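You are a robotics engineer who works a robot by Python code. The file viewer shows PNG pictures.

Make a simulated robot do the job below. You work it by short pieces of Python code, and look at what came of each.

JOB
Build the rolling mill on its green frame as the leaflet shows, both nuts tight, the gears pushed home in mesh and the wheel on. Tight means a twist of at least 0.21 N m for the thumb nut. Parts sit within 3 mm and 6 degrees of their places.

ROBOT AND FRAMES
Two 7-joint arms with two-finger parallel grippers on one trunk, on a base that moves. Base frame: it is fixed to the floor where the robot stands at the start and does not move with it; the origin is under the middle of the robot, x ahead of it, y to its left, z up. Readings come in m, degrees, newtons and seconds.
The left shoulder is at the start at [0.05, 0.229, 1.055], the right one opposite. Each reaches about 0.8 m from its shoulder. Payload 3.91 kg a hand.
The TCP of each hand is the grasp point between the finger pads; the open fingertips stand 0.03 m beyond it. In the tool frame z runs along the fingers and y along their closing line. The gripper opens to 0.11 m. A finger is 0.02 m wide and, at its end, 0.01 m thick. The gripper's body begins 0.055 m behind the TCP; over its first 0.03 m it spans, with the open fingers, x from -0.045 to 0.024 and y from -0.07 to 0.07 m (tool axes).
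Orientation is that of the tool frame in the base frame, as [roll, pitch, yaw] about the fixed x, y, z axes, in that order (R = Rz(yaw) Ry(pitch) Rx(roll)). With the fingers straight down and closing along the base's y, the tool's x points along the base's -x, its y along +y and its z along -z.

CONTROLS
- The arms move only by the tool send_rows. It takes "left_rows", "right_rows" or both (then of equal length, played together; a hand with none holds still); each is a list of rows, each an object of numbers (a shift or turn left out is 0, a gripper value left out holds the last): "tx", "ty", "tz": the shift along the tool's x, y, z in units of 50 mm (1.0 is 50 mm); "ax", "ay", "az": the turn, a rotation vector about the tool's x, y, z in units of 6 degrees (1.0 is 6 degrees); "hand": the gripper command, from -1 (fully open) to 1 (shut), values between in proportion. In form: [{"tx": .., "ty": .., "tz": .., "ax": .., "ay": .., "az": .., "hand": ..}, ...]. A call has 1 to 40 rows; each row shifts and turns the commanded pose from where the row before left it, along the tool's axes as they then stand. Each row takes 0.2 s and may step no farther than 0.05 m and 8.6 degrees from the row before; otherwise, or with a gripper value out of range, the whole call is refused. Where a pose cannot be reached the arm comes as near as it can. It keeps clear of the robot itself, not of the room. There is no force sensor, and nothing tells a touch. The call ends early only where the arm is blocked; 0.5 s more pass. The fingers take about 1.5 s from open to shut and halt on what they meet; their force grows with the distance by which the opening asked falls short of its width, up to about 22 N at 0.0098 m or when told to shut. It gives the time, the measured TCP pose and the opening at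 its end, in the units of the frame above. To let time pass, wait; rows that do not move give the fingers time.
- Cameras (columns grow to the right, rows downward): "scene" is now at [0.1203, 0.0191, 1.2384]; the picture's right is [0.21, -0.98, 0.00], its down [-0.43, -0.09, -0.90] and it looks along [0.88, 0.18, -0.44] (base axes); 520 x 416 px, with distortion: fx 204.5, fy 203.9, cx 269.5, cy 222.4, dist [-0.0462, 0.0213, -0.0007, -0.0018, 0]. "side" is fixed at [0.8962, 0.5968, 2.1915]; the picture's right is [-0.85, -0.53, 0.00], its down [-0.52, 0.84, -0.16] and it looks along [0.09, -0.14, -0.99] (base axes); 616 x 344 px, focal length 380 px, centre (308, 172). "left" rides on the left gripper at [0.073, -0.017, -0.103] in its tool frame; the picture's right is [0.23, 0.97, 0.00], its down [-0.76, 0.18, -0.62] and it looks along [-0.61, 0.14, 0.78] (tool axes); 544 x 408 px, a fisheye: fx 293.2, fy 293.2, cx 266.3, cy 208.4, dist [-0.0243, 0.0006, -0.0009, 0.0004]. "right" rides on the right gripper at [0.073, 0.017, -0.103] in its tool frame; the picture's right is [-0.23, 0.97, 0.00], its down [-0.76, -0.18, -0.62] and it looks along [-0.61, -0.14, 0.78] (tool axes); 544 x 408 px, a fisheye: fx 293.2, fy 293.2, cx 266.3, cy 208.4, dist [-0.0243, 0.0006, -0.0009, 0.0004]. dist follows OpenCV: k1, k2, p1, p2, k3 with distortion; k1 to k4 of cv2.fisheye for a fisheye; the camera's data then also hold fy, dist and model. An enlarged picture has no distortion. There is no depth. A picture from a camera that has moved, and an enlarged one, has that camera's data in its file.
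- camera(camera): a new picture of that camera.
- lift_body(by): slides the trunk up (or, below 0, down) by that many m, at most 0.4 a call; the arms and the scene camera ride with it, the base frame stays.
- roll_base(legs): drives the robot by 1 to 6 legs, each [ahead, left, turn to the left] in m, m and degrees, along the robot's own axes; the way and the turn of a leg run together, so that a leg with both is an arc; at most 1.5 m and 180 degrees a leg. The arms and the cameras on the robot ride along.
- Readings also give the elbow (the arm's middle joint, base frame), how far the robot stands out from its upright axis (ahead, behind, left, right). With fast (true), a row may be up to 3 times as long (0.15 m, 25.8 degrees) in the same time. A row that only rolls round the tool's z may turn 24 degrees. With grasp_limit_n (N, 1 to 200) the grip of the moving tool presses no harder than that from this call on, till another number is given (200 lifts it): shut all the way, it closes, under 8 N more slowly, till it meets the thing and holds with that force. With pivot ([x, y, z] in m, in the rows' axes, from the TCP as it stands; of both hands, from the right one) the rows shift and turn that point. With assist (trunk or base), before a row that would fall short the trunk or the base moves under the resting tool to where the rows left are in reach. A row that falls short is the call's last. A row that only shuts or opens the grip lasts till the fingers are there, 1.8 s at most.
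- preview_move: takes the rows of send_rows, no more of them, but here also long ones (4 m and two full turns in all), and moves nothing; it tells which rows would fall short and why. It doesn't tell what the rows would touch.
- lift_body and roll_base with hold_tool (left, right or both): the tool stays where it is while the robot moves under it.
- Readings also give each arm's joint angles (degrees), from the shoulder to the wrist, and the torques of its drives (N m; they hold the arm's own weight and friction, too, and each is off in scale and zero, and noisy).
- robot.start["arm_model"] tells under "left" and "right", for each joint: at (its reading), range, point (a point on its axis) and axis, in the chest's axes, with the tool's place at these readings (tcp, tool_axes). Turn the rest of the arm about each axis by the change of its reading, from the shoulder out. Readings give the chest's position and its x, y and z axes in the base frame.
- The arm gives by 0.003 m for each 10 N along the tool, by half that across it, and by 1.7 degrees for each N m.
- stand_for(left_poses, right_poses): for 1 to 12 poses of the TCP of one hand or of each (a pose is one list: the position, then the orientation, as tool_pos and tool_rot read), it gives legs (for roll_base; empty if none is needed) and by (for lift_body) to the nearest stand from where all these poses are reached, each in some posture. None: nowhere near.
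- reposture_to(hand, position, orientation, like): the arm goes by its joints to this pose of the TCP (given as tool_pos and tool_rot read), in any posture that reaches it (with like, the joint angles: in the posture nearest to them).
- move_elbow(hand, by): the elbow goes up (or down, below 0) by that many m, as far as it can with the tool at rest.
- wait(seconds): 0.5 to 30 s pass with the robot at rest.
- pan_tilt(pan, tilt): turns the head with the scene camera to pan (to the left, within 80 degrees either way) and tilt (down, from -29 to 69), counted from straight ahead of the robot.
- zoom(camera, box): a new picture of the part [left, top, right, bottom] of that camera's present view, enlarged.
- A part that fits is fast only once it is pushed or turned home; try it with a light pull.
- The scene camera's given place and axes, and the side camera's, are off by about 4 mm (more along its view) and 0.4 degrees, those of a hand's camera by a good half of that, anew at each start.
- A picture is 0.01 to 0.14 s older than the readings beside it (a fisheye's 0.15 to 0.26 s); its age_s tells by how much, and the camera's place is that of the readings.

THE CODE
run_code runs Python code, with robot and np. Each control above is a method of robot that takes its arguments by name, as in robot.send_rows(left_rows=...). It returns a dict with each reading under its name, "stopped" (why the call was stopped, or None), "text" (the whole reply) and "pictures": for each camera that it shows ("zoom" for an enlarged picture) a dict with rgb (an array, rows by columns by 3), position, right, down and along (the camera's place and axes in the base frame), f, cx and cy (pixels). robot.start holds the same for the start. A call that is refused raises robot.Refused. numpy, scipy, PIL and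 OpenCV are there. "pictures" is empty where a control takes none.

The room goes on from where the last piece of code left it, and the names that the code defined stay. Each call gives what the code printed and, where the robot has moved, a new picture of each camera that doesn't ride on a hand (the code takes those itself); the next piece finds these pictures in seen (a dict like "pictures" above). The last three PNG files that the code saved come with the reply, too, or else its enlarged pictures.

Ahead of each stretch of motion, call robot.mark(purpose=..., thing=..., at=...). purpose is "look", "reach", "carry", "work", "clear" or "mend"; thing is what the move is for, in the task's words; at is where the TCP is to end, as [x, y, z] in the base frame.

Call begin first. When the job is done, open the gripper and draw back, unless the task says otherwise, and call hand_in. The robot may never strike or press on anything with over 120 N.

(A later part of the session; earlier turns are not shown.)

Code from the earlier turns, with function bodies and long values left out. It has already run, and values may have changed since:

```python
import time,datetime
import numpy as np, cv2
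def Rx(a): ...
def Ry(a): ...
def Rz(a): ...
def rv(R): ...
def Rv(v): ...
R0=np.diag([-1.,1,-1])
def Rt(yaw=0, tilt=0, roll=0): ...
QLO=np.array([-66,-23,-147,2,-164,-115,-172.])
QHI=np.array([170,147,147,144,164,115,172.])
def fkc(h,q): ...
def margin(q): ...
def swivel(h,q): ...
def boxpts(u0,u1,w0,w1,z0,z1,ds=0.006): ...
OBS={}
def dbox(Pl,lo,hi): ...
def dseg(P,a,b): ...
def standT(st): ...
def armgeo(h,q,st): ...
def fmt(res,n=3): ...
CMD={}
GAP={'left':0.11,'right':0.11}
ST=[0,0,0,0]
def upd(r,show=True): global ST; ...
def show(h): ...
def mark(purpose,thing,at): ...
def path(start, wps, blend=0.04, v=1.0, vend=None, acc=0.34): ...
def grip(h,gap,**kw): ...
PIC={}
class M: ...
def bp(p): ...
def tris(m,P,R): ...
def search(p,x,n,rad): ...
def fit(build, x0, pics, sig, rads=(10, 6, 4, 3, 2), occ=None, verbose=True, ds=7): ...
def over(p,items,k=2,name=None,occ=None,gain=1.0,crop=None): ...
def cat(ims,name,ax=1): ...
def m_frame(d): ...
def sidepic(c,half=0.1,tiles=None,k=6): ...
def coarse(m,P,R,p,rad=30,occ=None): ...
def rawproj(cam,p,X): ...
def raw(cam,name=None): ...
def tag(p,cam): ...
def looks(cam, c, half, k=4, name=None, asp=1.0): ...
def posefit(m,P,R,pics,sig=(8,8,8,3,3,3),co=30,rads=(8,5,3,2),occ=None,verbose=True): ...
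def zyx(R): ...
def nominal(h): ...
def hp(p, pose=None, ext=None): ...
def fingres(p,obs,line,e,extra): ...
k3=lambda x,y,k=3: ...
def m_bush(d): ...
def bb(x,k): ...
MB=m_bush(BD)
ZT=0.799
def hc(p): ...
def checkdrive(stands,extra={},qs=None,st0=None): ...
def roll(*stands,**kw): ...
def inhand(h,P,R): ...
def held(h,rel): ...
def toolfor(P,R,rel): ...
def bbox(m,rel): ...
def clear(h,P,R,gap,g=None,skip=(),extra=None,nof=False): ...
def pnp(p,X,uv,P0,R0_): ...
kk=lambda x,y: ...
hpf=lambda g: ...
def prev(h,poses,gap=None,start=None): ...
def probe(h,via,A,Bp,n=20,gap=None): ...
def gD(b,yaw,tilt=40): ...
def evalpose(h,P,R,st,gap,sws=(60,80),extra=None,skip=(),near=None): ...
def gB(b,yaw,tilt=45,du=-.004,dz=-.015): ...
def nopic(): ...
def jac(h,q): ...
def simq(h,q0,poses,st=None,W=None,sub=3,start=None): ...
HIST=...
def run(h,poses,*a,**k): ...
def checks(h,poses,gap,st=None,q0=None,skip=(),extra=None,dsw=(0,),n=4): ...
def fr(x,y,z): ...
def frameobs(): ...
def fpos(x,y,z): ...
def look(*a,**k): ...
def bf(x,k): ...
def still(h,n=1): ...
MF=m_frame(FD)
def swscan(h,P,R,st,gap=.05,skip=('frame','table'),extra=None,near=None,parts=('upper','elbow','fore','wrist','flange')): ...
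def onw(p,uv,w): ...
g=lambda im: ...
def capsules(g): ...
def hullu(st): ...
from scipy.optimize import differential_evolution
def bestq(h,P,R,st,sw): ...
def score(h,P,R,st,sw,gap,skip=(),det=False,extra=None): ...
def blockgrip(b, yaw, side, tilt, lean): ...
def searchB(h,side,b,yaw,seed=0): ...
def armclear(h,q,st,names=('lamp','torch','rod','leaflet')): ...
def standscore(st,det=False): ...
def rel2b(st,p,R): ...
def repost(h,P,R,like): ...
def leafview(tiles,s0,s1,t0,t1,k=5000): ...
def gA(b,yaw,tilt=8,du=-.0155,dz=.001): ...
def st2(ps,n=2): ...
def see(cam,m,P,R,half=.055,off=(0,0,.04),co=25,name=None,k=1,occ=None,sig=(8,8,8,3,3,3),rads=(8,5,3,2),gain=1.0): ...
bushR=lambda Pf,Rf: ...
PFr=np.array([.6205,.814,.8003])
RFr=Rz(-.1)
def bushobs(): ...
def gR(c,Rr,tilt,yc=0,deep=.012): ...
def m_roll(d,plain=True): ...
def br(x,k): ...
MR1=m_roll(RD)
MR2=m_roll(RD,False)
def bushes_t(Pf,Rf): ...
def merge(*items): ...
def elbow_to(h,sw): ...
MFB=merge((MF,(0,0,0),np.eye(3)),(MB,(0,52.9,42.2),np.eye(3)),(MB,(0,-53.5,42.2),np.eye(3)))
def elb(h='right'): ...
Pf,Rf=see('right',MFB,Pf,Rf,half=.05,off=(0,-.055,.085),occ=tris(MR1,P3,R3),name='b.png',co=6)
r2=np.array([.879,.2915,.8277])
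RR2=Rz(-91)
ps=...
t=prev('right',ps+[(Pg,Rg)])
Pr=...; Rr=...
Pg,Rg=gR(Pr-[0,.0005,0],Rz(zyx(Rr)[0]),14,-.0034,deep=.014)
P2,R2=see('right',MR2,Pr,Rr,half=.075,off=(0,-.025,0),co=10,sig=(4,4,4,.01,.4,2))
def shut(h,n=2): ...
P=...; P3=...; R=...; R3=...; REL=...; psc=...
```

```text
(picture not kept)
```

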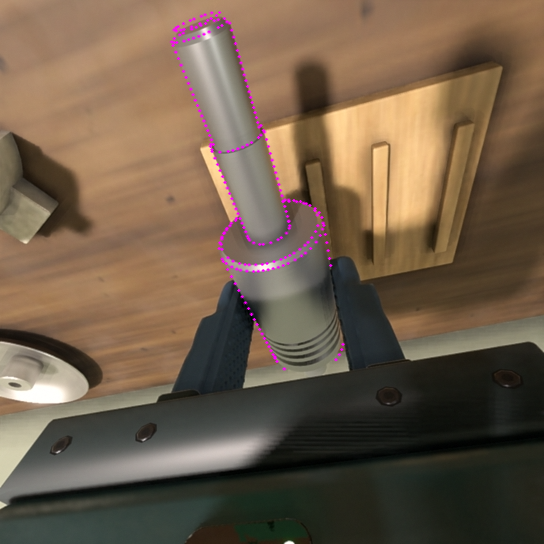

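```python
run('right',st2(psc)); elb()
MFB=merge((MF,(0,0,0),np.eye(3)),(MB,(0,52.9,42.2),np.eye(3)),(MB,(0,-53.5,42.2),np.eye(3)),(MR1,(0,0,60),np.eye(3)))
P3,R3=see('right',MR2,*held('right',REL),half=.075,off=(0,-.025,0),co=0,sig=(4,4,4,3,.01,2),name='a.png'); REL2=inhand('right',P3,R3); print(REL2[0],REL[0],zyx(REL[1].T@REL2[1])); REL=REL2
Pf,Rf=see('right',MFB,PFr,RFr,half=.08,off=(0,-.03,.11),occ=tris(MR2,P3,R3),name='b.png',k=2)
print('roll in frame mm',(P3-Pf)@Rf*1e3,zyx(Rf.T@R3))
```

```text
t 127.2 stand [ 0.2704  0.7417  1.2857 10.4   ]
right P [0.6232 0.8075 1.0034] yaw,tilt,roll [89.  16.3  0. ] gap 0.0398 q [  95.    21.9 -114.8  115.1   79.2  -51.5   17.4] sw 107 | meas-cmd mm [2.6 2.2 2. ] deg [ 0.35 -0.05 -0.36]
   torq [17.26, 0.46, 10.77, 0.29, -0.07, 0.61, 0.0]
  arm fore/lamp 64, flange/frame 126, flange/bushes 173
fit [ 0.44  0.75 -1.75 -0.87  0.   -0.28] 
 sd [0.14 0.09 0.27 0.29 0.01 0.12] ['n183 med0.28']
  pose [0.6209 0.8145 0.9785] [-0.38 -0.   -0.87]
[-0.0026 -0.0002  0.0245] [-0.0023  0.0002  0.0226] [-0.28 -0.   -0.87]
fit [-0.38 -1.01  0.1  -0.43 -0.07  0.13] 
 sd [0.12 0.29 0.32 0.12 0.07 0.08] ['n301 med0.55']
  pose [0.6218 0.8126 0.8003] [ 0.03 -0.07 -0.43]
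roll in frame mm [ -0.6326   0.5063 178.2648] [-0.41  0.07 -0.44]
at 127 s; pictures: scene, side, a.png, b.png
```

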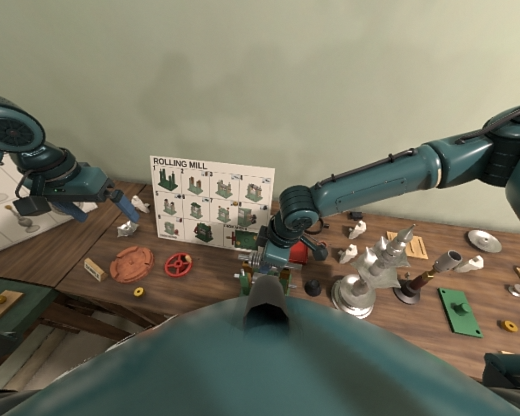

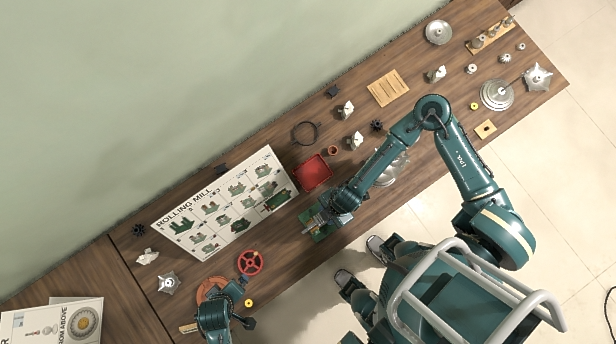

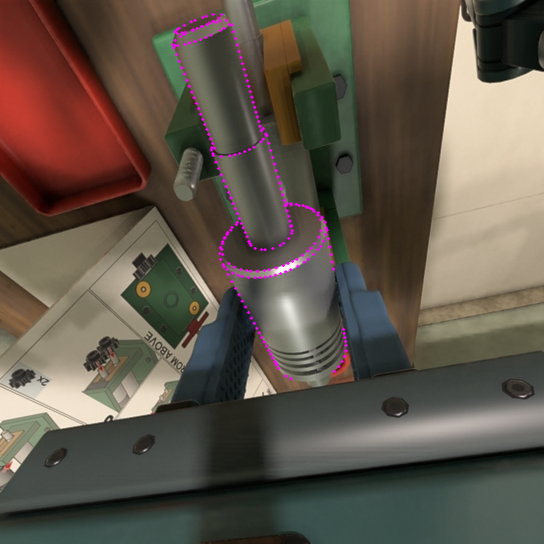

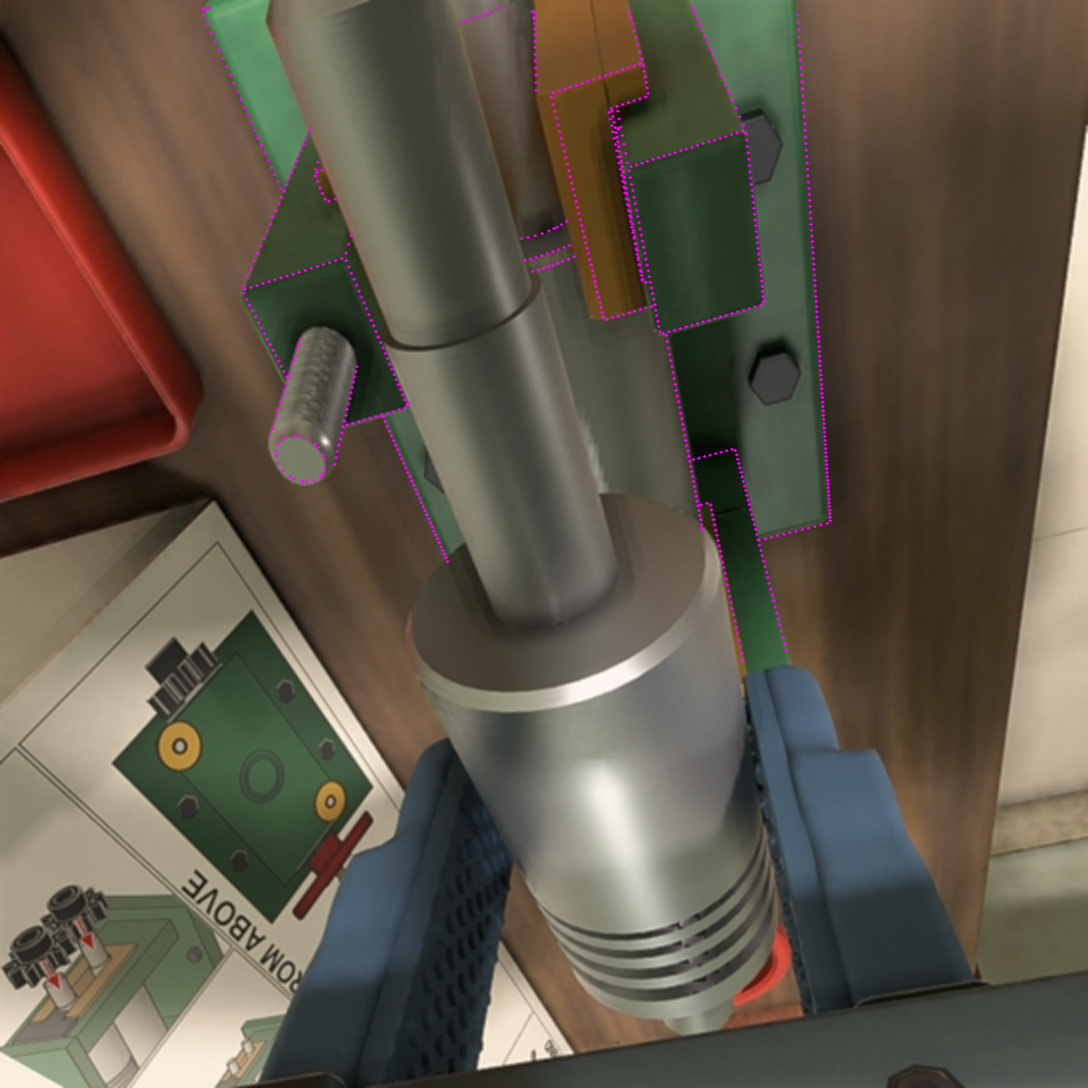

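```python
elbow_to('right',121)
A=toolfor(fpos(0,-.3,140.5),Rz(zyx(Rf)[0])@Rx(-.35),REL)
run('right',st2(path(CMD['right'],[A],v=.3)))
P3,R3=see('right',MR2,*held('right',REL),half=.075,off=(0,-.025,0),co=0,sig=(4,4,4,3,.01,2),occ=tris(MFB,Pf,Rf)); REL2=inhand('right',P3,R3); print(REL2[0],REL[0],zyx(REL[1].T@REL2[1])); REL=REL2
Pf,Rf=see('right',MFB,Pf,Rf,half=.06,off=(0,-.045,.11),occ=tris(MR2,P3,R3),name='b.png',k=1,co=10)
print('roll in frame mm',(P3-Pf)@Rf*1e3,zyx(Rf.T@R3))
checks('right',path(CMD['right'],[(CMD['right'][0]-[0,0,.04],CMD['right'][1])]),.054,dsw=(0,-5),skip=('table','rolls'))
```

```text
right P [0.6237 0.8077 1.0033] yaw,tilt,roll [88.9 16.4  0.2] gap 0.0398 q [ 105.8   15.8 -126.4  115.    85.   -39.2   19.6] sw 122 | meas-cmd mm [3.  2.4 1.9] deg [ 0.46  0.14 -0.4 ]
   torq [16.81, 1.48, 9.47, -0.95, -0.04, 0.56, -0.03]
t 129.5 stand [ 0.2704  0.7417  1.2857 10.4   ]
right P [0.6237 0.8027 0.9649] yaw,tilt,roll [89.5 16.8 -0.2] gap 0.0398 q [  99.9   15.5 -128.1  112.5   77.4  -37.9   21.7] sw 120 | meas-cmd mm [ 2.3 -1.3  1.3] deg [ 0.33 -0.25 -0.32]
   torq [17.46, 1.07, 9.63, -0.2, -0.05, 0.69, -0.03]
fit [ 0.03  0.03  0.04  0.03  0.   -0.03] 
 sd [0.12 0.09 0.26 0.28 0.01 0.11] ['n186 med0.19']
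  pose [0.6216 0.8134 0.9408] [ 0.   -0.   -0.32]
[-0.0026 -0.0002  0.0245] [-0.0026 -0.0002  0.0245] [-0.03  0.    0.03]
fit [ 0.12  0.58 -2.02  0.23  0.29 -0.17] 
 sd [0.1  0.14 0.18 0.07 0.05 0.06] ['n422 med0.70']
  pose [0.6197 0.8145 0.7996] [-0.13  0.23 -0.2 ]
roll in frame mm [  1.3942  -1.6403 141.2158] [ 0.14 -0.23 -0.12]
  rows 4 sw [120 120 120 120 120] margin 16 err 0.0000 qend [  94   14 -131  109   72  -36   24]
   dsw 0 body@3/frame 5, f+u@3/bushes 17, fore@3/lamp 49, f-@3/tray 96
   dsw -5 body@3/frame 5, f+u@3/bushes 17, fore@3/lamp 36, f-@3/tray 96
at 130 s; pictures: scene, side, z.png, b.png
```

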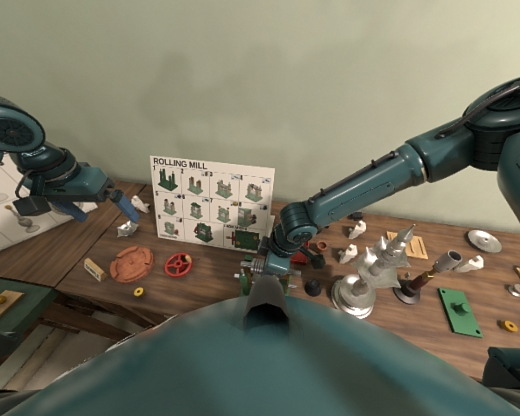

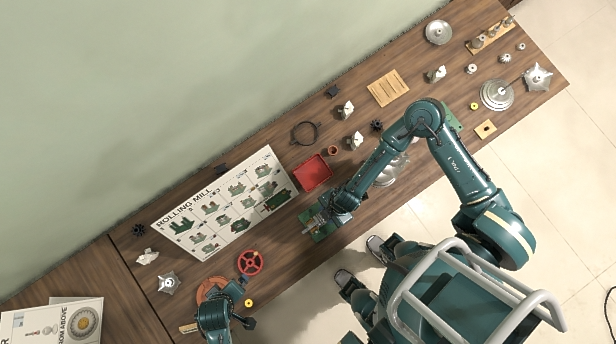

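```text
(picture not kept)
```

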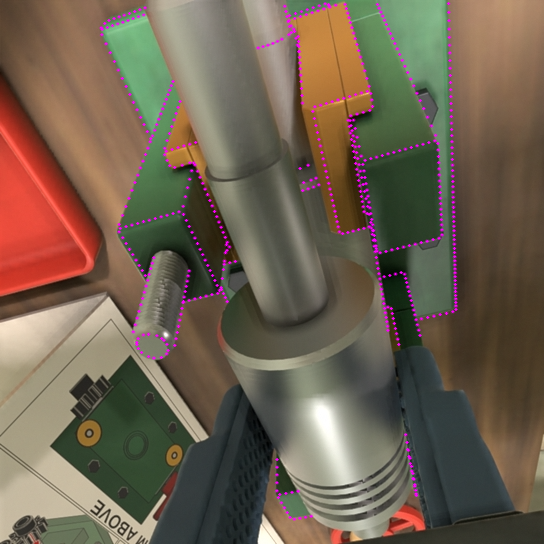

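```python
P,R=CMD['right']; d=np.array([-.0011,.0012,0])
run('right',st2(path(CMD['right'],[(P+d-[0,0,.001],R,.1),(P+d-[0,0,.030],R,.15),(P+d-[0,0,.042],R,.1)],blend=.001))); elb()
P3,R3=see('right',MR2,*held('right',REL),half=.075,off=(0,-.025,0),co=0,sig=(2,2,3,3,.01,2),occ=tris(MFB,Pf,Rf),name='a.png'); print(inhand('right',P3,R3)[0],REL[0])
Pf,Rf=see('right',MFB,Pf,Rf,half=.055,off=(0,-.05,.10),occ=tris(MR2,P3,R3),name='b.png',co=10)
print('roll in frame mm',(P3-Pf)@Rf*1e3,zyx(Rf.T@R3))
```

```text
t 131.6 stand [ 0.2704  0.7417  1.2857 10.4   ]
right P [0.6217 0.8063 0.9221] yaw,tilt,roll [89.5 16.8 -0.2] gap 0.0398 q [  91.4   15.3 -127.1  108.    70.6  -39.    22.2] sw 115 | meas-cmd mm [1.4 1.2 0.5] deg [ 0.33 -0.25 -0.32]
   torq [16.92, 0.31, 9.37, 0.76, -0.11, 0.6, 0.01]
  arm fore/lamp 39, flange/frame 47, flange/bushes 93
fit [ 0.12  0.04 -0.11 -0.27 -0.   -0.03] 
 sd [0.14 0.1  0.28 0.31 0.01 0.12] ['n141 med0.17']
  pose [0.6207 0.8146 0.8987] [-0.03 -0.   -0.59]
[-0.0026 -0.0004  0.0246] [-0.0026 -0.0002  0.0245]
fit [-0.82  0.1   1.16 -0.06  0.03 -0.11] 
 sd [0.14 0.1  0.12 0.05 0.06 0.09] ['n396 med0.64']
  pose [0.6204 0.8134 0.7994] [-0.25  0.25 -0.26]
roll in frame mm [-0.2045  0.7863 99.2852] [ 0.21 -0.25 -0.34]
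at 132 s; pictures: scene, side, a.png, b.png
```

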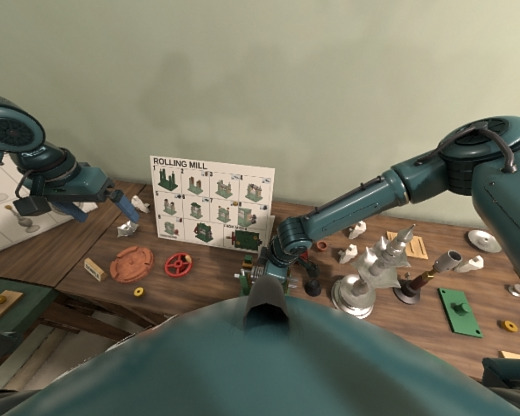

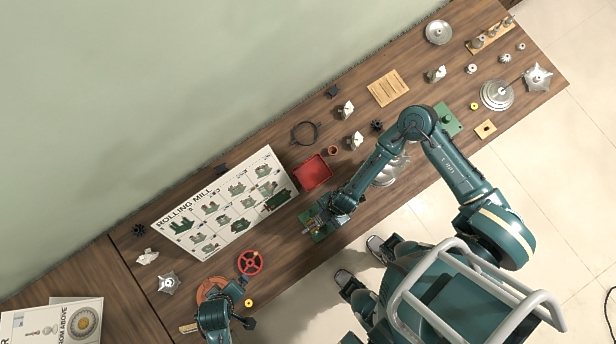

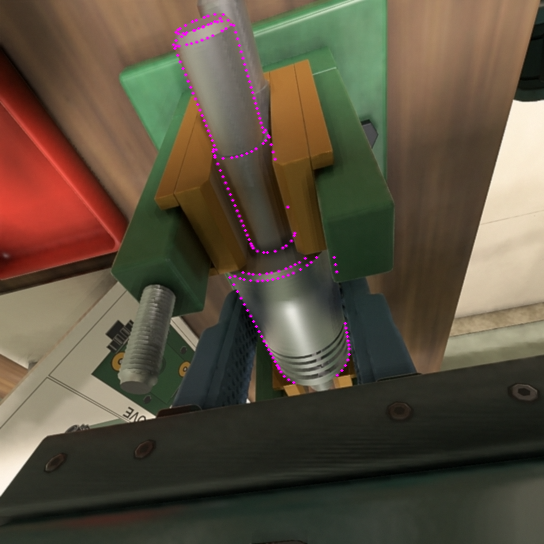

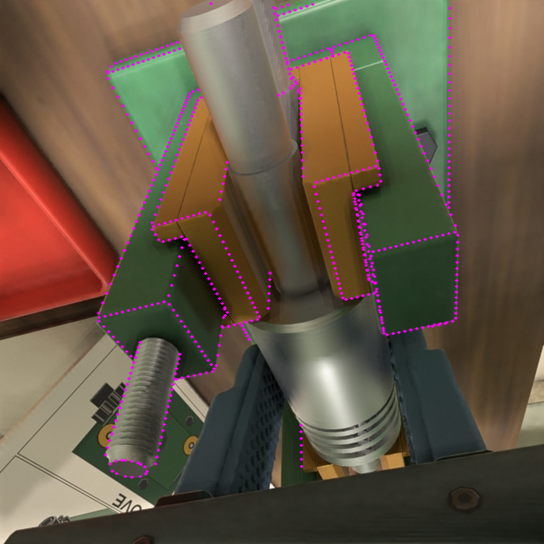

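```python
mark('clear','grooved roll',CMD['right'][0]+[0,0,.12]); grip('right',.052); del OBS['rolls']
OBS['board']=boxpts(.82,.925,.27,.40,ZT,.812,.01)
def m_block(d):
    uo,ub,wo,wg,H,th,tw=d; m=M()
    pl=[(-uo,-wo),(uo,-wo),(uo,-wg),(ub,-wg),(ub,wg),(uo,wg),(uo,wo),(-uo,wo),(-uo,wg),(-ub,wg),(-ub,-wg),(-uo,-wg)]
    m.box(-ub,ub,-wo,wo,th,H,False)
    for a in(1,-1):
        for b in(1,-1): m.box(a*ub,a*uo,b*wg,b*wo,th,H,False)
    for z in (th,H): m.line(*[(p[0],p[1],z) for p in pl+pl[:1]])
    for p in pl: m.line((p[0],p[1],th),(p[0],p[1],H))
    m.box(-tw,tw,-wo,wo,0,th,False)
    for b in(1,-1): m.line((-tw,b*wo,th),(-tw,b*wo,1),(-tw+1,b*wo,0),(tw-1,b*wo,0),(tw,b*wo,1),(tw,b*wo,th))
    return m
KD=[23.4,17.85,13.95,10.55,27,9,7.8]; kA=np.array([.985,.510,ZT]); RkA=Rz(90+7.7)
pp=[hc(PIC['blkA1']),hc(PIC['blkA2']),bp(PIC['s2_bushA']),sidepic((.98,.507,.82),.05)]
offs=[coarse(m_block(KD),kA,RkA,p,r_) for p,r_ in zip(pp,(70,70,30,20))]; print(np.array(offs))
def bk(x,k): return m_block(x[:7]),kA+offs[k]+x[8+3*k:11+3*k]*1e-3,Rz(x[7])@RkA
x=fit(bk,KD+[0]+[0]*12,pp,[.2,.2,.15,.15,2,2,.6,1.5]+[3]*12,rads=(10,6,4,3,2))
cat([over(pp[0],[bk(x,0)],1,gain=1.8),over(pp[1],[bk(x,1)],1,gain=1.8),over(pp[2],[bk(x,2)],5,gain=1.8,crop=(80,80,200,180))],'a.png'); print([bk(x,k)[1] for k in range(4)])
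```

```text
right P [0.6213 0.8064 0.9219] yaw,tilt,roll [89.6 16.8 -0.2] gap 0.0518 q [  91.3   15.3 -127.1  108.    70.4  -39.    22.3] sw 115 | meas-cmd mm [1.  1.2 0.3] deg [ 0.33 -0.25 -0.22]
   torq [13.38, 0.35, 6.33, 0.06, 0.08, 0.31, -0.04]
[[-0.002  -0.0033 -0.0007]
 [-0.0022 -0.0036 -0.0014]
 [-0.      0.0007 -0.    ]
 [-0.0052 -0.0072  0.    ]]
fit [23.34 18.02 13.72 10.64 25.75  9.6   7.87  1.03  1.54  0.66 -0.19  2.16  1.64 -0.96  0.96  0.04  0.99  0.81  0.25  0.59] 
 sd [0.1  0.09 0.07 0.09 0.17 0.15 0.12 0.13 0.85 0.22 1.03 0.79 0.52 0.83 2.01 0.45 2.05 0.77 0.81 2.75] ['n120 med0.19', 'n212 med0.28', 'n53 med0.24', 'n67 med0.33']
[array([0.9845, 0.5074, 0.7981]), array([0.9849, 0.508 , 0.7966]), array([0.9859, 0.5108, 0.8   ]), array([0.9807, 0.503 , 0.7996])]
at 132 s; pictures: scene, side, a.png
```

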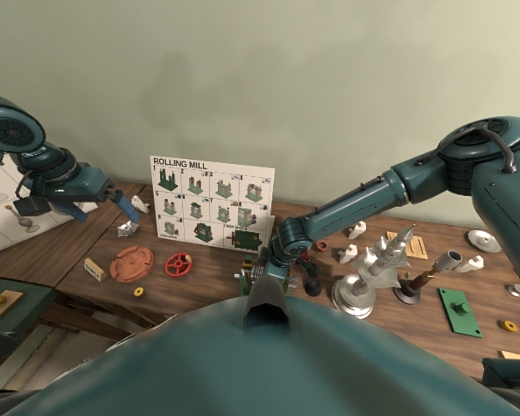

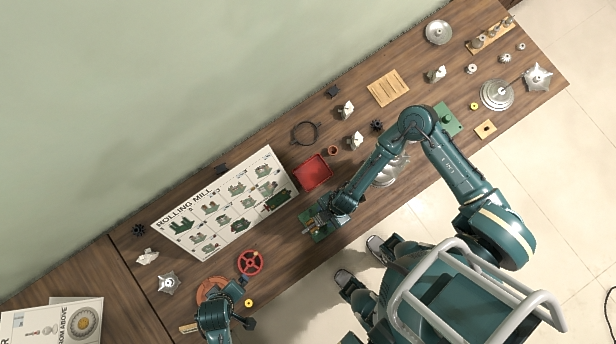

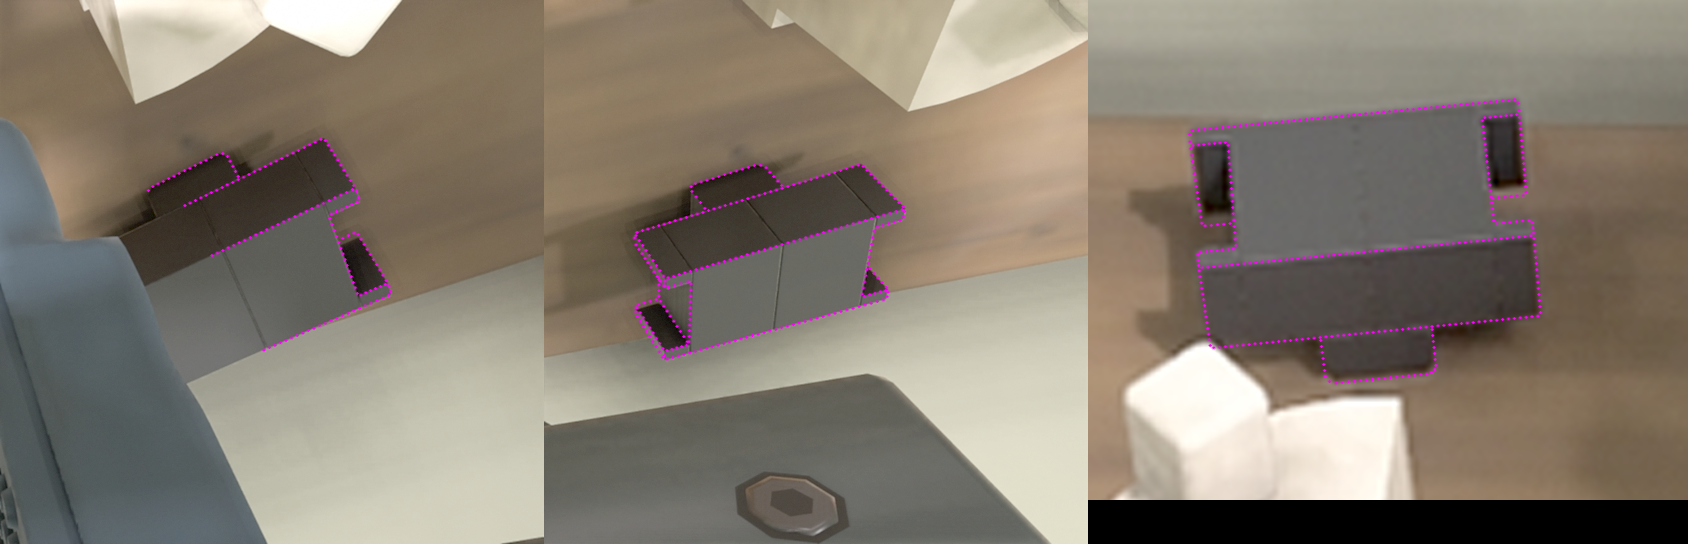

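```python
KD=[23.4,18.0,13.85,10.6,25.8,9.6,7.85]; MK=m_block(KD); kA=np.array([.9847,.5077,ZT]); RkA=Rz(98.7)
P,R=CMD['right']
via=[(P+[0,0,.15],R),rel2b(ST,(.35,-.35,1.05),Rt(60,10)),rel2b(ST,(.15,-.42,.9),Rt(90,30))]
for x in (.08,-.05):
  for z in (.70,.78,.84,.90,.98):
    A=rel2b(ST,(x,-.30,z),Rt(90,60)); Bq=rel2b(ST,(x,-.12,z),Rt(90,60)); r=probe('right',via+[A],A,Bq,n=30,gap=0.0)
    if r[0] is None: print(x,z,r[1]); continue
    Rs,ts=standT(ST); print(x,z,np.round(Rs.T@(r[0]+A[1][:,2]*.03-ts)+[0,0,ST[2]],3),r[1][:50])
nopic()
```

```text
0.08 0.7 [ 0.08  -0.202  0.685] 12:the arm would meet the robot's body
0.08 0.78 [ 0.08  -0.274  0.765] -1:joint 3, 5 at its end (1 is at the shoulder)
0.08 0.84 [ 0.08  -0.274  0.825] -1:joint 3, 5 at its end (1 is at the shoulder)
0.08 0.9 [ 0.08  -0.25   0.885] 4:joint 3, 5 at its end (1 is at the shoulder)
0.08 0.98 [ 0.08  -0.166  0.965] 18:the arm would meet the robot's body
-0.05 0.7 [-0.05  -0.274  0.685] -1:joint 3, 5 at its end (1 is at the shoulder)
-0.05 0.78 [-0.05  -0.274  0.765] -1:joint 3, 5 at its end (1 is at the shoulder)
-0.05 0.84 [-0.05  -0.274  0.825] -1:joint 3, 5 at its end (1 is at the shoulder)
-0.05 0.9 [-0.05  -0.274  0.885] -1:joint 3, 7 at its end (1 is at the shoulder)
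-0.05 0.98 [-0.05  -0.22   0.965] 9:joint 3, 7 at its end (1 is at the shoulder)
at 132 s; pictures: scene, side, z.png
```

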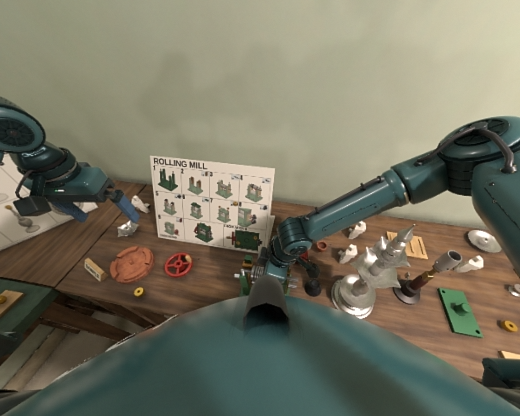

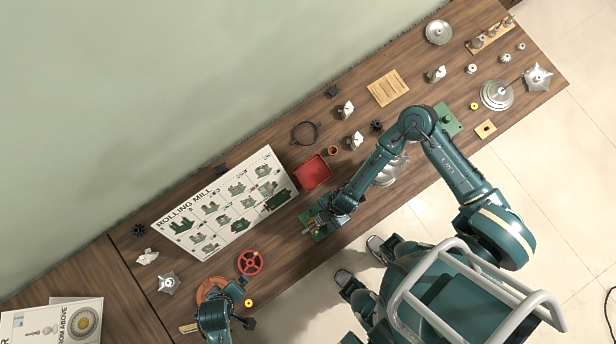

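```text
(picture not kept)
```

```python
OBS['rollsin']=np.vstack([boxpts(-.02,.02,-.038,.038,.04,.12,.006),boxpts(-.008,.008,-.093,.094,.052,.068,.006),boxpts(-.008,.008,-.093,.068,.092,.108,.006)])@RFr.T+PFr
def handboxes(h,gap):
    s=-1 if h=='left' else 1; g=gap/2; Y=max(.055,g+.016)
    bx={'body':([-.024,-Y,-.078],[.024,Y,-.055]),'mot':([-.045,-.025,-.10],[-.02,.025,-.055]),'box':([-.025,-.055,-.106],[.025,.055,-.078]),
        'cam':([.060,s*.0185-.017,-.132],[.100,s*.0185+.017,-.093]),'brk':([.03,s*.012-.014,-.14],[.08,s*.012+.014,-.105])}
    for k,sg in (('f+',1),('f-',-1)):
        a,b=sorted([sg*g,sg*(g+.0105)]); bx[k]=([-.01,a,0],[.01,b,.03])
        a,b=sorted([sg*g,sg*(g+.016)]); bx[k+'u']=([-.013,a,-.055],[.013,b,0])
    return bx
def hullu(st):
    C=np.array([[.152,.2],[.152,-.2],[-.2,.2],[-.2,-.2]])@Rz(st[3])[:2,:2].T; return st[0]+C[:,0].max()
def blockgrip(k,Rk,side,tilt,lean=0,dyaw=0,off=0,dz=0):
    # side +1: camera on the right (-w) side
    R=Rz(zyx(Rk)[0]+dyaw+(0 if side>0 else 180))@Rx(lean)@Ry(-tilt)@R0
    return k+Rk@[off,0,.0177+dz]-R[:,2]*.02,R
kB=np.array([.9835,1.016,ZT]); RkB=Rz(90-10.3)
def fastset(names,step=2): return np.vstack([OBS[n][::step] for n in names])
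def handclear(h,P,R,gap,pts,wall):
    Pl=(pts[np.linalg.norm(pts-P,axis=1)<.2]-P)@R; c=9
    for k,(lo,hi) in handboxes(h,gap).items():
        if len(Pl): c=min(c,dbox(Pl,lo,hi).min())
        ctr=R@((np.array(lo)+hi)/2)+P; e=np.abs(R)@((np.array(hi)-lo)/2); c=min(c,wall-ctr[0]-e[0])
        if k[0]!='f': c=min(c,ctr[2]-e[2]-ZT)
    return c
def armcl(h,q,st,pts,wall):
    g=armgeo(h,q,st); c=9
    for k,(a,b,r) in capsules(g).items():
        c=min(c,min(dseg(pts,a,b).min()-r,wall-max(a[0],b[0])-r,min(a[2],b[2])-r-ZT)-(.012 if k in('sh','upper','elbow','fore') else 0))
    return c
ptsB=fastset(['leaflet','strut'],1); ptsA=np.vstack([fastset(['leaflet','strut','frame','tray','ring','pot','stone1','stone2'],3),fastset(['lamp','torch'],2)])
def fB(x,side,det=False):
    st=[0,x[0],x[1],x[2]]; st[0]=.464-hullu(st)
    P,R=blockgrip(kB,RkB,side,x[3]*side,x[4],x[5],x[6]); q=bestq('right',P,R,st,x[7])
    if q is None: return .2+np.linalg.norm(P-R[:,2]*.19-st[:3]-Rz(st[3])@[.05,-.229,0])
    hcx=handclear('right',P,R,.042,ptsB,1.043); ac=armcl('right',q,st,ptsA,1.043); m=(min(margin(q)-12,q[3]-25))/500
    if det: print(np.round(st,3),np.round(q),'hand %.1f arm %.1f'%(hcx*1e3,ac*1e3),fmt(clear('right',P,R,.042,armgeo('right',q,st),('table',)),6))
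    return -(min(hcx,ac,m)+.1*min(ac,.03))+abs(x[4])*1e-4+abs(x[5])*1e-4
t0=time.time()
for side in (1,-1):
    r=differential_evolution(fB,[(.55,.85),(.95,1.2),(70,100),(25,72),(-8,8),(-8,8),(-.016,0),(20,130)],args=(side,),popsize=8,maxiter=70,seed=1,tol=0,polish=False)
    print(side,np.round(r.x,3),time.time()-t0); fB(r.x,side,True)
```

```text
1 [ 0.638  0.956 89.606 32.851 -1.435  7.78  -0.015 76.341] 28.20280933380127
[ 0.263  0.638  0.956 89.606] [112. 101. -98.  71.  96. -72. -30.] hand 10.1 arm 11.7 body/wall 7, body/strut 10, upper/rollsin 18, fore/leaflet 23, upper/lamp 26, elbow/pot 30
-1 [ 0.663  0.976 88.241 36.776  0.985  7.659 -0.013 74.913] 54.608901262283325
[ 0.259  0.663  0.976 88.241] [ 121.  106. -107.   74.   97.  -68.  146.] hand 9.3 arm 14.8 body/wall 6, body/strut 9, upper/rollsin 20, upper/lamp 27, upper/frame 28, fore/leaflet 28
at 132 s; pictures: none, as the robot has not moved
```

```python
ptsK=fastset(['stone1','stone2','board','ring','lamp','torch'],1)
def fA(x,side,st3,det=False):
    st=[st3[0],st3[1],x[0],st3[3]]
    P,R=blockgrip(kA,RkA,side,x[1]*side,x[2],x[3],x[4]); q=bestq('right',P,R,st,x[5])
    if q is None: return .2+np.linalg.norm(P-R[:,2]*.19-st[:3]-Rz(st[3])@[.05,-.229,0])
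    hcx=handclear('right',P,R,.042,ptsK,1.040); ac=armcl('right',q,st,ptsA,1.040); m=(min(margin(q)-12,q[3]-25))/500
    if det: print(np.round(st,3),np.round(q),'hand %.1f arm %.1f'%(hcx*1e3,ac*1e3),fmt(clear('right',P,R,.042,armgeo('right',q,st),('table',)),6))
    return -(min(hcx,ac,m)+.15*min(ac,.06))+abs(x[2])*2e-4+abs(x[3])*2e-4+abs(x[4])*.1
S3=[.262,.65,1.0,90]
for side in (1,-1):
    r=differential_evolution(fA,[(.95,1.283),(-55,55),(-10,10),(-9,9),(-.012,.012),(-20,150)],args=(side,S3),popsize=8,maxiter=50,seed=1,tol=0,polish=False)
    print(side,np.round(r.x,3)); fA(r.x,side,S3,True)
OBSF=('table',)
for z in (1.283,1.2):
  for wq in (-53,53):
    for yaw,tilt in ((180,33),(0,-33),(0,33),(180,-33)):
        R=Rt(yaw,tilt); P=fr(0,wq,126)-R[:,2]*.02; st=[.262,.65,z,90]; out=''
        for sw in (30,60,90,120):
            q=bestq('right',P,R,st,sw)
            if q is None: continue
            out+=' | sw%d m%d q4 %d q7 %d c%d'%(sw,margin(q),q[3],q[6],1e3*armcl('right',q,st,ptsA,1.04))
        print(z,wq,yaw,tilt,out)
```

```text
1 [  1.17  -53.372  -0.675   0.048   0.006  11.649]
[ 0.262  0.65   1.17  90.   ] [  -9.   29.   87.   71.  -43.  -92. -100.] hand 9.6 arm 9.6 elbow/rollsin 1, body/wall 10, mot/ring 10, body/stone1 10, elbow/bell 18, elbow/bushes 19
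-1 [  1.156 -42.421   1.706   0.482   0.012 148.977]
[ 0.262  0.65   1.156 90.   ] [  63.  116. -126.   77.   81.  -62.  141.] hand 9.8 arm 30.1 body/stone1 10, body/wall 10, cam/ring 10, upper/lamp 44, flange/table 89, f-/board 105
1.283 -53 180 33  | sw30 m-18 q4 126 q7 -118 c-6 | sw60 m6 q4 126 q7 -106 c-49 | sw90 m2 q4 126 q7 -103 c-9 | sw120 m17 q4 126 q7 -107 c63
1.283 -53 0 -33  | sw30 m-18 q4 126 q7 61 c-6 | sw60 m6 q4 126 q7 73 c-49 | sw90 m2 q4 126 q7 76 c-9 | sw120 m17 q4 126 q7 72 c63
1.283 -53 0 33  | sw30 m-7 q4 151 q7 100 c-10 | sw60 m-7 q4 151 q7 129 c-21 | sw90 m-7 q4 151 q7 161 c87 | sw120 m-7 q4 151 q7 -169 c87
1.283 -53 180 -33  | sw30 m-7 q4 151 q7 -79 c-10 | sw60 m-7 q4 151 q7 -50 c-21 | sw90 m-7 q4 151 q7 -18 c87 | sw120 m-7 q4 151 q7 10 c87
1.283 53 180 33  | sw30 m-8 q4 118 q7 -99 c-30 | sw60 m16 q4 118 q7 -91 c-52 | sw90 m8 q4 118 q7 -90 c40 | sw120 m25 q4 118 q7 -99 c87
1.283 53 0 -33  | sw30 m-8 q4 118 q7 80 c-30 | sw60 m16 q4 118 q7 88 c-52 | sw90 m8 q4 118 q7 89 c40 | sw120 m25 q4 118 q7 80 c87
1.283 53 0 33  | sw30 m-5 q4 139 q7 100 c-30 | sw60 m-5 q4 139 q7 133 c30 | sw90 m4 q4 139 q7 161 c62 | sw120 m-4 q4 139 q7 -176 c62
1.283 53 180 -33  | sw30 m-5 q4 139 q7 -79 c-30 | sw60 m-5 q4 139 q7 -46 c30 | sw90 m4 q4 139 q7 -18 c62 | sw120 m0 q4 139 q7 3 c62
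1.2 -53 180 33  | sw30 m-27 q4 135 q7 -96 c-25 | sw60 m0 q4 135 q7 -94 c-56 | sw90 m3 q4 135 q7 -98 c-46 | sw120 m8 q4 135 q7 -108 c35
1.2 -53 0 -33  | sw30 m-27 q4 135 q7 83 c-25 | sw60 m0 q4 135 q7 85 c-56 | sw90 m3 q4 135 q7 81 c-46 | sw120 m8 q4 135 q7 71 c35
1.2 -53 0 33  | sw30 m-21 q4 165 q7 91 c-53 | sw60 m-21 q4 165 q7 127 c-39 | sw90 m-21 q4 165 q7 162 c74 | sw120 m-21 q4 165 q7 -169 c87
1.2 -53 180 -33  | sw30 m-21 q4 165 q7 -88 c-53 | sw60 m-21 q4 165 q7 -52 c-39 | sw90 m-21 q4 165 q7 -17 c74 | sw120 m-21 q4 165 q7 10 c87
1.2 53 180 33  | sw30 m-16 q4 126 q7 -82 c-13 | sw60 m10 q4 126 q7 -80 c-39 | sw90 m17 q4 126 q7 -85 c16 | sw120 m17 q4 126 q7 -98 c81
1.2 53 0 -33  | sw30 m-16 q4 126 q7 97 c-13 | sw60 m10 q4 126 q7 99 c-39 | sw90 m17 q4 126 q7 94 c16 | sw120 m17 q4 126 q7 81 c81
1.2 53 0 33  | sw30 m-24 q4 150 q7 91 c4 | sw60 m-19 q4 150 q7 135 c29 | sw90 m-6 q4 150 q7 162 c62 | sw120 m-7 q4 150 q7 179 c62
1.2 53 180 -33  | sw30 m-24 q4 150 q7 -88 c4 | sw60 m-19 q4 150 q7 -44 c29 | sw90 m-6 q4 150 q7 -17 c62 | sw120 m-6 q4 150 q7 0 c62
at 132 s; pictures: none, as the robot has not moved
```

```python
ptsA=np.vstack([fastset(['leaflet'],1)[OBS['leaflet'][:,1]<.9],fastset(['leaflet'],1)[OBS['leaflet'][:,2]>1.045],fastset(['frame','bushes','rollsin'],4),fastset(['tray','ring','pot','stone1','stone2','bell'],3),fastset(['lamp'],2)])
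ptsA=ptsA[ptsA[:,2]>.82]; print(len(ptsA))
def fB2(x,side,z,det=False):
    st=[0,x[0],z,x[1]]; st[0]=.466-hullu(st)
    P,R=blockgrip(kB,RkB,side,x[2]*side,x[3],x[4],x[5]); q=bestq('right',P,R,st,x[6])
    if q is None: return .2+np.linalg.norm(P-R[:,2]*.19-st[:3]-Rz(st[3])@[.05,-.229,0])
    hcx=handclear('right',P,R,.042,ptsB,1.043); ac=armcl('right',q,st,ptsA,1.043); m=(min(margin(q)-16,q[3]-28))/500
    if det: print('  ',np.round(q),'hand %.1f arm %.1f'%(hcx*1e3,ac*1e3),'E',np.round(armgeo('right',q,st)['E'],2),fmt(clear('right',P,R,.042,armgeo('right',q,st),('table',)),6))
    return -(min(hcx,ac*.5,m)+.1*min(ac,.04))+abs(x[3])*1e-4+abs(x[4])*1e-4
t0=time.time()
for z in (1.0,1.06,1.12,1.18,1.24):
    r=differential_evolution(fB2,[(.35,.85),(75,100),(25,72),(-6,6),(-7,7),(-.015,0),(10,140)],args=(1,z),popsize=7,maxiter=60,seed=1,tol=0,polish=False)
    print(z,np.round(r.x,3),round(time.time()-t0)); fB2(r.x,1,z,True)
```

```text
2633
1.0 [ 0.693 89.315 43.137 -0.712  6.565 -0.002 89.581] 12
   [ 98. 113. -99.  79. 113. -52. -41.] hand 8.0 arm 16.0 E [0.79 0.64 0.98] body/wall 5, body/strut 8, fore/leaflet 28, upper/frame 28, upper/lamp 29, upper/rollsin 42
1.06 [ 0.697 88.055 41.013  0.934  6.45  -0.015 69.321] 25
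   [ 136.  119. -122.   76.   94.  -63.  -41.] hand 8.2 arm 16.4 E [0.77 0.64 0.96] body/wall 5, body/strut 8, fore/leaflet 29, upper/lamp 30, upper/frame 34, elbow/stone2 49
1.12 [ 0.659 89.679 46.015 -0.12   7.    -0.006 76.315] 44
   [-37.  62.  42.  69. 103. -48. -50.] hand 7.8 arm 17.8 E [0.77 0.64 1.  ] body/wall 5, body/strut 8, fore/leaflet 30, upper/lamp 31, upper/frame 80, flange/table 83
1.18 [ 0.608 90.001 48.625  1.641  6.978 -0.012 93.401] 63
   [-18.  69.   5.  53. 132. -37. -68.] hand 7.2 arm 20.3 E [0.79 0.64 1.07] body/wall 4, body/strut 7, fore/leaflet 32, upper/lamp 39, cam/ring 75, flange/table 78
1.24 [ 0.629 90.005 52.744  2.787  6.99  -0.011 81.962] 80
   [ -7.  59.   4.  39. 134. -43. -85.] hand 6.1 arm 12.3 E [0.76 0.68 1.08] body/wall 3, body/strut 6, fore/leaflet 24, flange/table 69, upper/lamp 71, cam/ring 73
at 132 s; pictures: none, as the robot has not moved
```

```python
CTRL=[0.0,20.0]
def simq(h,q0,poses,st=None,W=None,sub=2,ctrl=None):
    st=st or ST; Rs,ts=standT(st); q=np.array(q0,float); kk_,mg=ctrl or CTRL; out=[]
    k=fkc(h,q); prevp=(k['P'],k['R'])
    for P,R in poses:
        P=Rs.T@(P-ts); R=Rs.T@R; w=rv(prevp[1].T@R)
        n=max(sub,int(np.linalg.norm(P-prevp[0])/.02),int(np.linalg.norm(w)/.06))
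        for t in list(np.arange(1,n+1)/n)+[1]:
            Pt=prevp[0]+(P-prevp[0])*t; Rt_=prevp[1]@Rv(w*t)
            J,k=jac(h,q); e=np.r_[Pt-k['P'],rv(Rt_@k['R'].T)]; Wi=np.ones(7)
            for it in range(3):
                Jp=(J*Wi).T@np.linalg.inv((J*Wi)@J.T+1e-5*np.eye(6)); dq=np.degrees(Jp@e); bad=(q+dq>QHI)|(q+dq<QLO)
                if not bad.any(): break
                Wi=Wi*np.where(bad,1e-4,1)
            g=np.maximum(0,mg-(q-QLO))-np.maximum(0,mg-(QHI-q))
            if g.any(): dq=dq+(g-Jp@(J@g))*min(kk_/(n+1),1)
            q=np.clip(q+dq,QLO,QHI)
        prevp=(P,R); out.append(q.copy())
    return np.array(out)
def errs(ctrl): return np.array([swivel(h,simq(h,q0,ps_,st,ctrl=ctrl)[-1])-swivel(h,q1) for h,q0,ps_,st,q1 in HIST])
for c in [(0,20),(.3,20),(1,20),(2,20),(1,22),(1,25),(.3,25),(.1,30),(3,19)]:
    e=errs(c); print(c,'rms %.1f'%np.sqrt((e**2).mean()),np.round(e).astype(int))
```

```text
(0, 20) rms 3.6 [-1 -2  0 -1  1  6  0 -1  0 -1  1 11  1 -1 -1  8  4  4  5  1 -1  0  2  4]
(0.3, 20) rms 2.3 [-1 -2  0 -1  1  4  0 -1  0 -2  0  6  1 -1 -1  5  2  2  4  1 -1  0  1  2]
(1, 20) rms 1.9 [-1 -2  0 -1  1  3  0 -1 -1 -5 -1  5  1 -1 -1  2  0  0  4  1 -1  0  0  0]
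(2, 20) rms 2.2 [-1 -1  0 -1  1  3  0 -1 -1 -7 -3  5  1 -1 -1  0 -1  0  4  1 -1  0 -1  0]
(1, 22) rms 2.3 [ 0 -1  0 -1  1  2  0 -1 -3 -7 -3  3  1 -1 -1  0 -3 -2  3  1 -1  0 -3 -2]
(1, 25) rms 3.9 [  2   1   0  -1   1   0   0  -3  -6 -11  -6   1   1  -1  -1  -4  -6  -6   1   1  -1   0  -6  -6]
(0.3, 25) rms 1.7 [ 0 -1  0 -1  1  1  0 -2 -2 -5 -2  3  1 -1 -1  3 -1 -1  2  1 -1  0 -2 -2]
(0.1, 30) rms 1.9 [ 1 -1  0 -1  1  1 -1 -3 -2 -4 -1  4  1 -1 -1  5  0  0  1  1 -1 -1  0  0]
(3, 19) rms 2.2 [-1 -2  0 -1  1  4  0 -1  0 -6 -2  5  1 -1 -1  1  0  1  4  1 -1  0  0  1]
at 132 s; pictures: none, as the robot has not moved
```

```python
CTRL=[0.4,24.0]; UWALL=1.043
def simcheck(h,q0,poses,st,gap,extra=None,skip=('table',),n=5,label=''):
    print(label,end=''); return checks(h,poses,gap,st=st,q0=q0,extra=extra,skip=skip,n=n)
def liftcheck(h,q,st,dz,gap,extra=None,skip=('table',)):
    worst=[]
    for t in np.linspace(0,1,8):
        s=list(st); s[2]+=dz*t; g=armgeo(h,q,s); worst+=clear(h,g['P'],g['R'],gap,g,skip,extra)[:25]
    worst.sort(); print('  lift:',fmt(worst,5))
def planB(w3,z3,tilt,sw,sh=(-.002,-.035,.025)):
    S3=[.264,w3,z3,90]; G=blockgrip(kB,RkB,1,tilt,1.0,6.5,-.011); qG=bestq('right',*G,S3,sw); rel=(G[1].T@(kB-G[0]),G[1].T@Rz(6.5)@RkB); ex=bbox(MK,rel)
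    G1=(G[0]+sh,G[1]); q1=simcheck('right',qG,[G]+path(G,[G1],v=.3),S3,.042,label='out ')
    dz=1.283-z3; liftcheck('right',q1,S3,dz,.042,ex); S3h=[.264,w3,1.283,90]; G2=(G1[0]+[0,0,dz],G[1])
    Pl,Rl=toolfor(fr(0,53,108),RFr@Rz(180),rel); Hv=(Pl+[0,0,.065],Rl)
    ps=path(G2,[(G2[0]+[-.005,-.07,.13],G[1]),(np.array([.86,.86,1.16]),Rt(120,45)),(Pl+[.02,0,.2],Rl),Hv],blend=.06)
    q2=simcheck('right',q1,ps,S3h,.042,ex,label='carry '); q3=simcheck('right',q2,path(Hv,[(Pl,Rl)]),S3h,.042,label='place ')
    return S3,G,qG,G1,q1,G2,ps,q2,(Pl,Rl)
for sw in (80,95,110): print('sw',sw); o_=planB(.62,1.18,48,sw)
```

```text
sw 80
out   rows 6 sw [80 81 82 83 83 83 83] margin 29 err 0.0000 qend [-37  62  34  64 114 -42 -59]
   dsw 0 body@0/strut 6, body@0/wall 8, upper@5/lamp 15, fore@0/leaflet 30, cam@5/ring 60
  lift: body/wall 10, upper/lamp 15, body/strut 18, wrist/leaflet 26, cam/ring 60
carry   rows 20 sw [83 75 61 56 61 70 78 78] margin 9 err 0.0000 qend [-45  57  37 109 112 -90 -93]
   dsw 0 part@19/frame 9, body@0/wall 10, upper@7/lamp 15, box@2/leaflet 19, body@0/strut 49
place   rows 5 sw [78 79 80 81 81 81] margin 22 err 0.0000 qend [ -39   56   24  102  108  -85 -101]
   dsw 0 f+@4/rollsin -4, f-@4/bushes 6, f-@3/frame 10, cam@4/leaflet 21, upper@4/lamp 29
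sw 95
out   rows 6 sw [95 96 97 98 98 98 98] margin 20 err 0.0000 qend [-46  69  31  64 132 -35 -65]
   dsw 0 body@0/strut 6, body@0/wall 8, fore@0/leaflet 28, upper@5/lamp 32, cam@5/ring 60
  lift: body/wall 10, body/strut 18, box/leaflet 27, upper/lamp 32, cam/ring 60
carry   rows 20 sw [97 78 63 57 61 70 78 78] margin 4 err 0.0001 qend [-45  57  37 109 112 -90 -93]
   dsw 0 part@19/frame 9, body@0/wall 10, upper@8/lamp 16, box@2/leaflet 19, body@0/strut 49
place   rows 5 sw [78 79 80 81 81 81] margin 22 err 0.0000 qend [ -39   56   24  102  108  -85 -101]
   dsw 0 f+@4/rollsin -4, f-@4/bushes 6, f-@3/frame 10, cam@4/leaflet 21, upper@4/lamp 29
sw 110
out   rows 6 sw [108 108 108 107 106 104 104] margin 13 err 0.0000 qend [-52  72  30  64 141 -33 -70]
   dsw 0 body@0/strut 6, body@0/wall 8, fore@0/leaflet 25, upper@5/lamp 37, cam@5/ring 60
  lift: body/wall 10, body/strut 18, box/leaflet 27, upper/lamp 37, cam/ring 60
carry   rows 20 sw [103  81  64  57  61  70  78  78] margin 3 err 0.0000 qend [-45  57  37 109 112 -90 -93]
   dsw 0 part@19/frame 9, body@0/wall 10, upper@8/lamp 17, box@2/leaflet 19, body@0/strut 49
place   rows 5 sw [78 79 80 81 81 81] margin 22 err 0.0000 qend [ -39   56   24  102  108  -84 -101]
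   dsw 0 f+@4/rollsin -4, f-@4/bushes 6, f-@3/frame 10, cam@4/leaflet 21, upper@4/lamp 29
at 132 s; pictures: none, as the robot has not moved
```

```python
def planB(w3,z3,tilt,sw,sh=(-.002,-.025,.025),wp=None):
    S3=[.264,w3,z3,90]; G=blockgrip(kB,RkB,1,tilt,1.0,6.5,-.011); qG=bestq('right',*G,S3,sw); rel=(G[1].T@(kB-G[0]),G[1].T@Rz(6.5)@RkB); ex=bbox(MK,rel)
    G1=(G[0]+sh,G[1]); q1=simcheck('right',qG,[G]+path(G,[G1],v=.3),S3,.042,label='out ')
    dz=1.283-z3; liftcheck('right',q1,S3,dz,.042,ex); S3h=[.264,w3,1.283,90]; G2=(G1[0]+[0,0,dz],G[1])
    Pl,Rl=toolfor(fr(0,53,108),RFr@Rz(180),rel); Hv=(Pl+[0,0,.065],Rl)
    ps=path(G2,[(G2[0]+[0,0,.21],G[1]),(np.array([.85,1.0,1.19]),Rt(125,45)),(Pl+[.02,.04,.22],Rl),Hv],blend=.06)
    q2=simcheck('right',q1,ps,S3h,.042,ex,label='carry ',skip=('table','part/frame')); q3=simcheck('right',q2,path(Hv,[(Pl,Rl)]),S3h,.042,label='place ',skip=('table','rollsin','bushes'))
    return S3,G,qG,G1,q1,G2,ps,q2,(Pl,Rl)
for w3,z3,tilt,sw in ((.62,1.18,48,95),(.66,1.18,48,95),(.66,1.20,50,100),(.69,1.18,50,100)): print('----',w3,z3,tilt,sw); o_=planB(w3,z3,tilt,sw)
```

```text
---- 0.62 1.18 48 95
out   rows 5 sw [95 96 98 98 98 98] margin 22 err 0.0000 qend [-44  70  27  63 132 -35 -65]
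   dsw 0 body@0/strut 6, body@0/wall 8, fore@0/leaflet 28, upper@4/lamp 38, cam@4/ring 67
  lift: body/wall 10, body/strut 15, fore/leaflet 22, upper/lamp 38, cam/ring 67
carry   rows 22 sw [98 85 67 67 67 70 77 80 80] margin 5 err 0.0001 qend [-46  58  37 109 113 -88 -94]
   dsw 0 body@0/wall 10, box@2/leaflet 22, upper@21/lamp 34, f-@21/frame 38, body@0/strut 44
place   rows 5 sw [79 80 82 82 83 83] margin 21 err 0.0000 qend [ -40   57   24  102  109  -84 -101]
   dsw 0 f-@3/frame 10, cam@4/leaflet 21, upper@2/lamp 32, wrist@4/strut 67, cam@4/tray 107
---- 0.66 1.18 48 95
out   rows 5 sw [95 95 96 95 94 94] margin 15 err 0.0000 qend [-51  64  39  67 127 -38 -65]
   dsw 0 body@0/strut 6, body@0/wall 8, fore@0/leaflet 26, upper@4/lamp 44, cam@4/ring 67
  lift: body/wall 10, body/strut 15, fore/leaflet 20, upper/lamp 44, cam/ring 67
carry   rows 22 sw [93 82 64 62 62 65 72 75 75] margin 4 err 0.0000 qend [-49  49  44 114 109 -95 -94]
   dsw 0 body@0/wall 10, box@2/leaflet 22, upper@21/lamp 25, f-@21/frame 38, body@0/strut 44
place   rows 5 sw [74 75 76 76 76 76] margin 18 err 0.0000 qend [ -44   46   33  106  103  -91 -102]
   dsw 0 elbow@4/lamp 10, f-@3/frame 10, cam@4/leaflet 21, wrist@4/strut 67, cam@4/tray 107
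---- 0.66 1.2 50 100
out   rows 5 sw [ 99 100 100 100 100 100] margin 17 err 0.0000 qend [-49  65  31  64 140 -35 -76]
   dsw 0 body@0/strut 5, body@0/wall 8, fore@0/leaflet 26, upper@4/lamp 60, cam@4/ring 62
  lift: body/wall 10, body/strut 14, fore/leaflet 22, upper/lamp 60, cam/ring 62
carry   rows 22 sw [100  85  67  63  62  65  72  75  75] margin 3 err 0.0000 qend [-49  49  43 112 111 -95 -95]
   dsw 0 body@0/wall 10, box@2/leaflet 21, upper@21/lamp 25, f-@21/frame 38, body@0/strut 38
place   rows 5 sw [75 75 76 77 77 77] margin 18 err 0.0000 qend [ -44   47   32  105  105  -92 -103]
   dsw 0 f-@3/frame 10, elbow@4/lamp 11, cam@4/leaflet 17, wrist@4/strut 62, cam@4/tray 101
---- 0.69 1.18 50 100
out   rows 5 sw [99 99 98 97 96 96] margin 9 err 0.0000 qend [-57  60  43  69 133 -38 -72]
   dsw 0 body@0/strut 5, body@0/wall 8, fore@0/leaflet 26, upper@4/lamp 51, cam@4/ring 62
  lift: body/wall 10, body/strut 14, fore/leaflet 22, upper/lamp 51, cam/ring 62
carry   rows 22 sw [94 79 62 59 59 62 70 73 73] margin 4 err 0.0000 qend [ -51   43   48  115  109 -100  -97]
   dsw 0 elbow@21/lamp 10, body@0/wall 10, box@2/leaflet 21, f-@21/frame 38, body@0/strut 44
place   rows 5 sw [73 74 75 75 75 75] margin 15 err 0.0000 qend [ -47   41   37  107  102  -95 -105]
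   dsw 0 elbow@4/lamp 0, f-@3/frame 10, cam@4/leaflet 17, wrist@4/strut 62, cam@4/tray 101
at 132 s; pictures: none, as the robot has not moved
```

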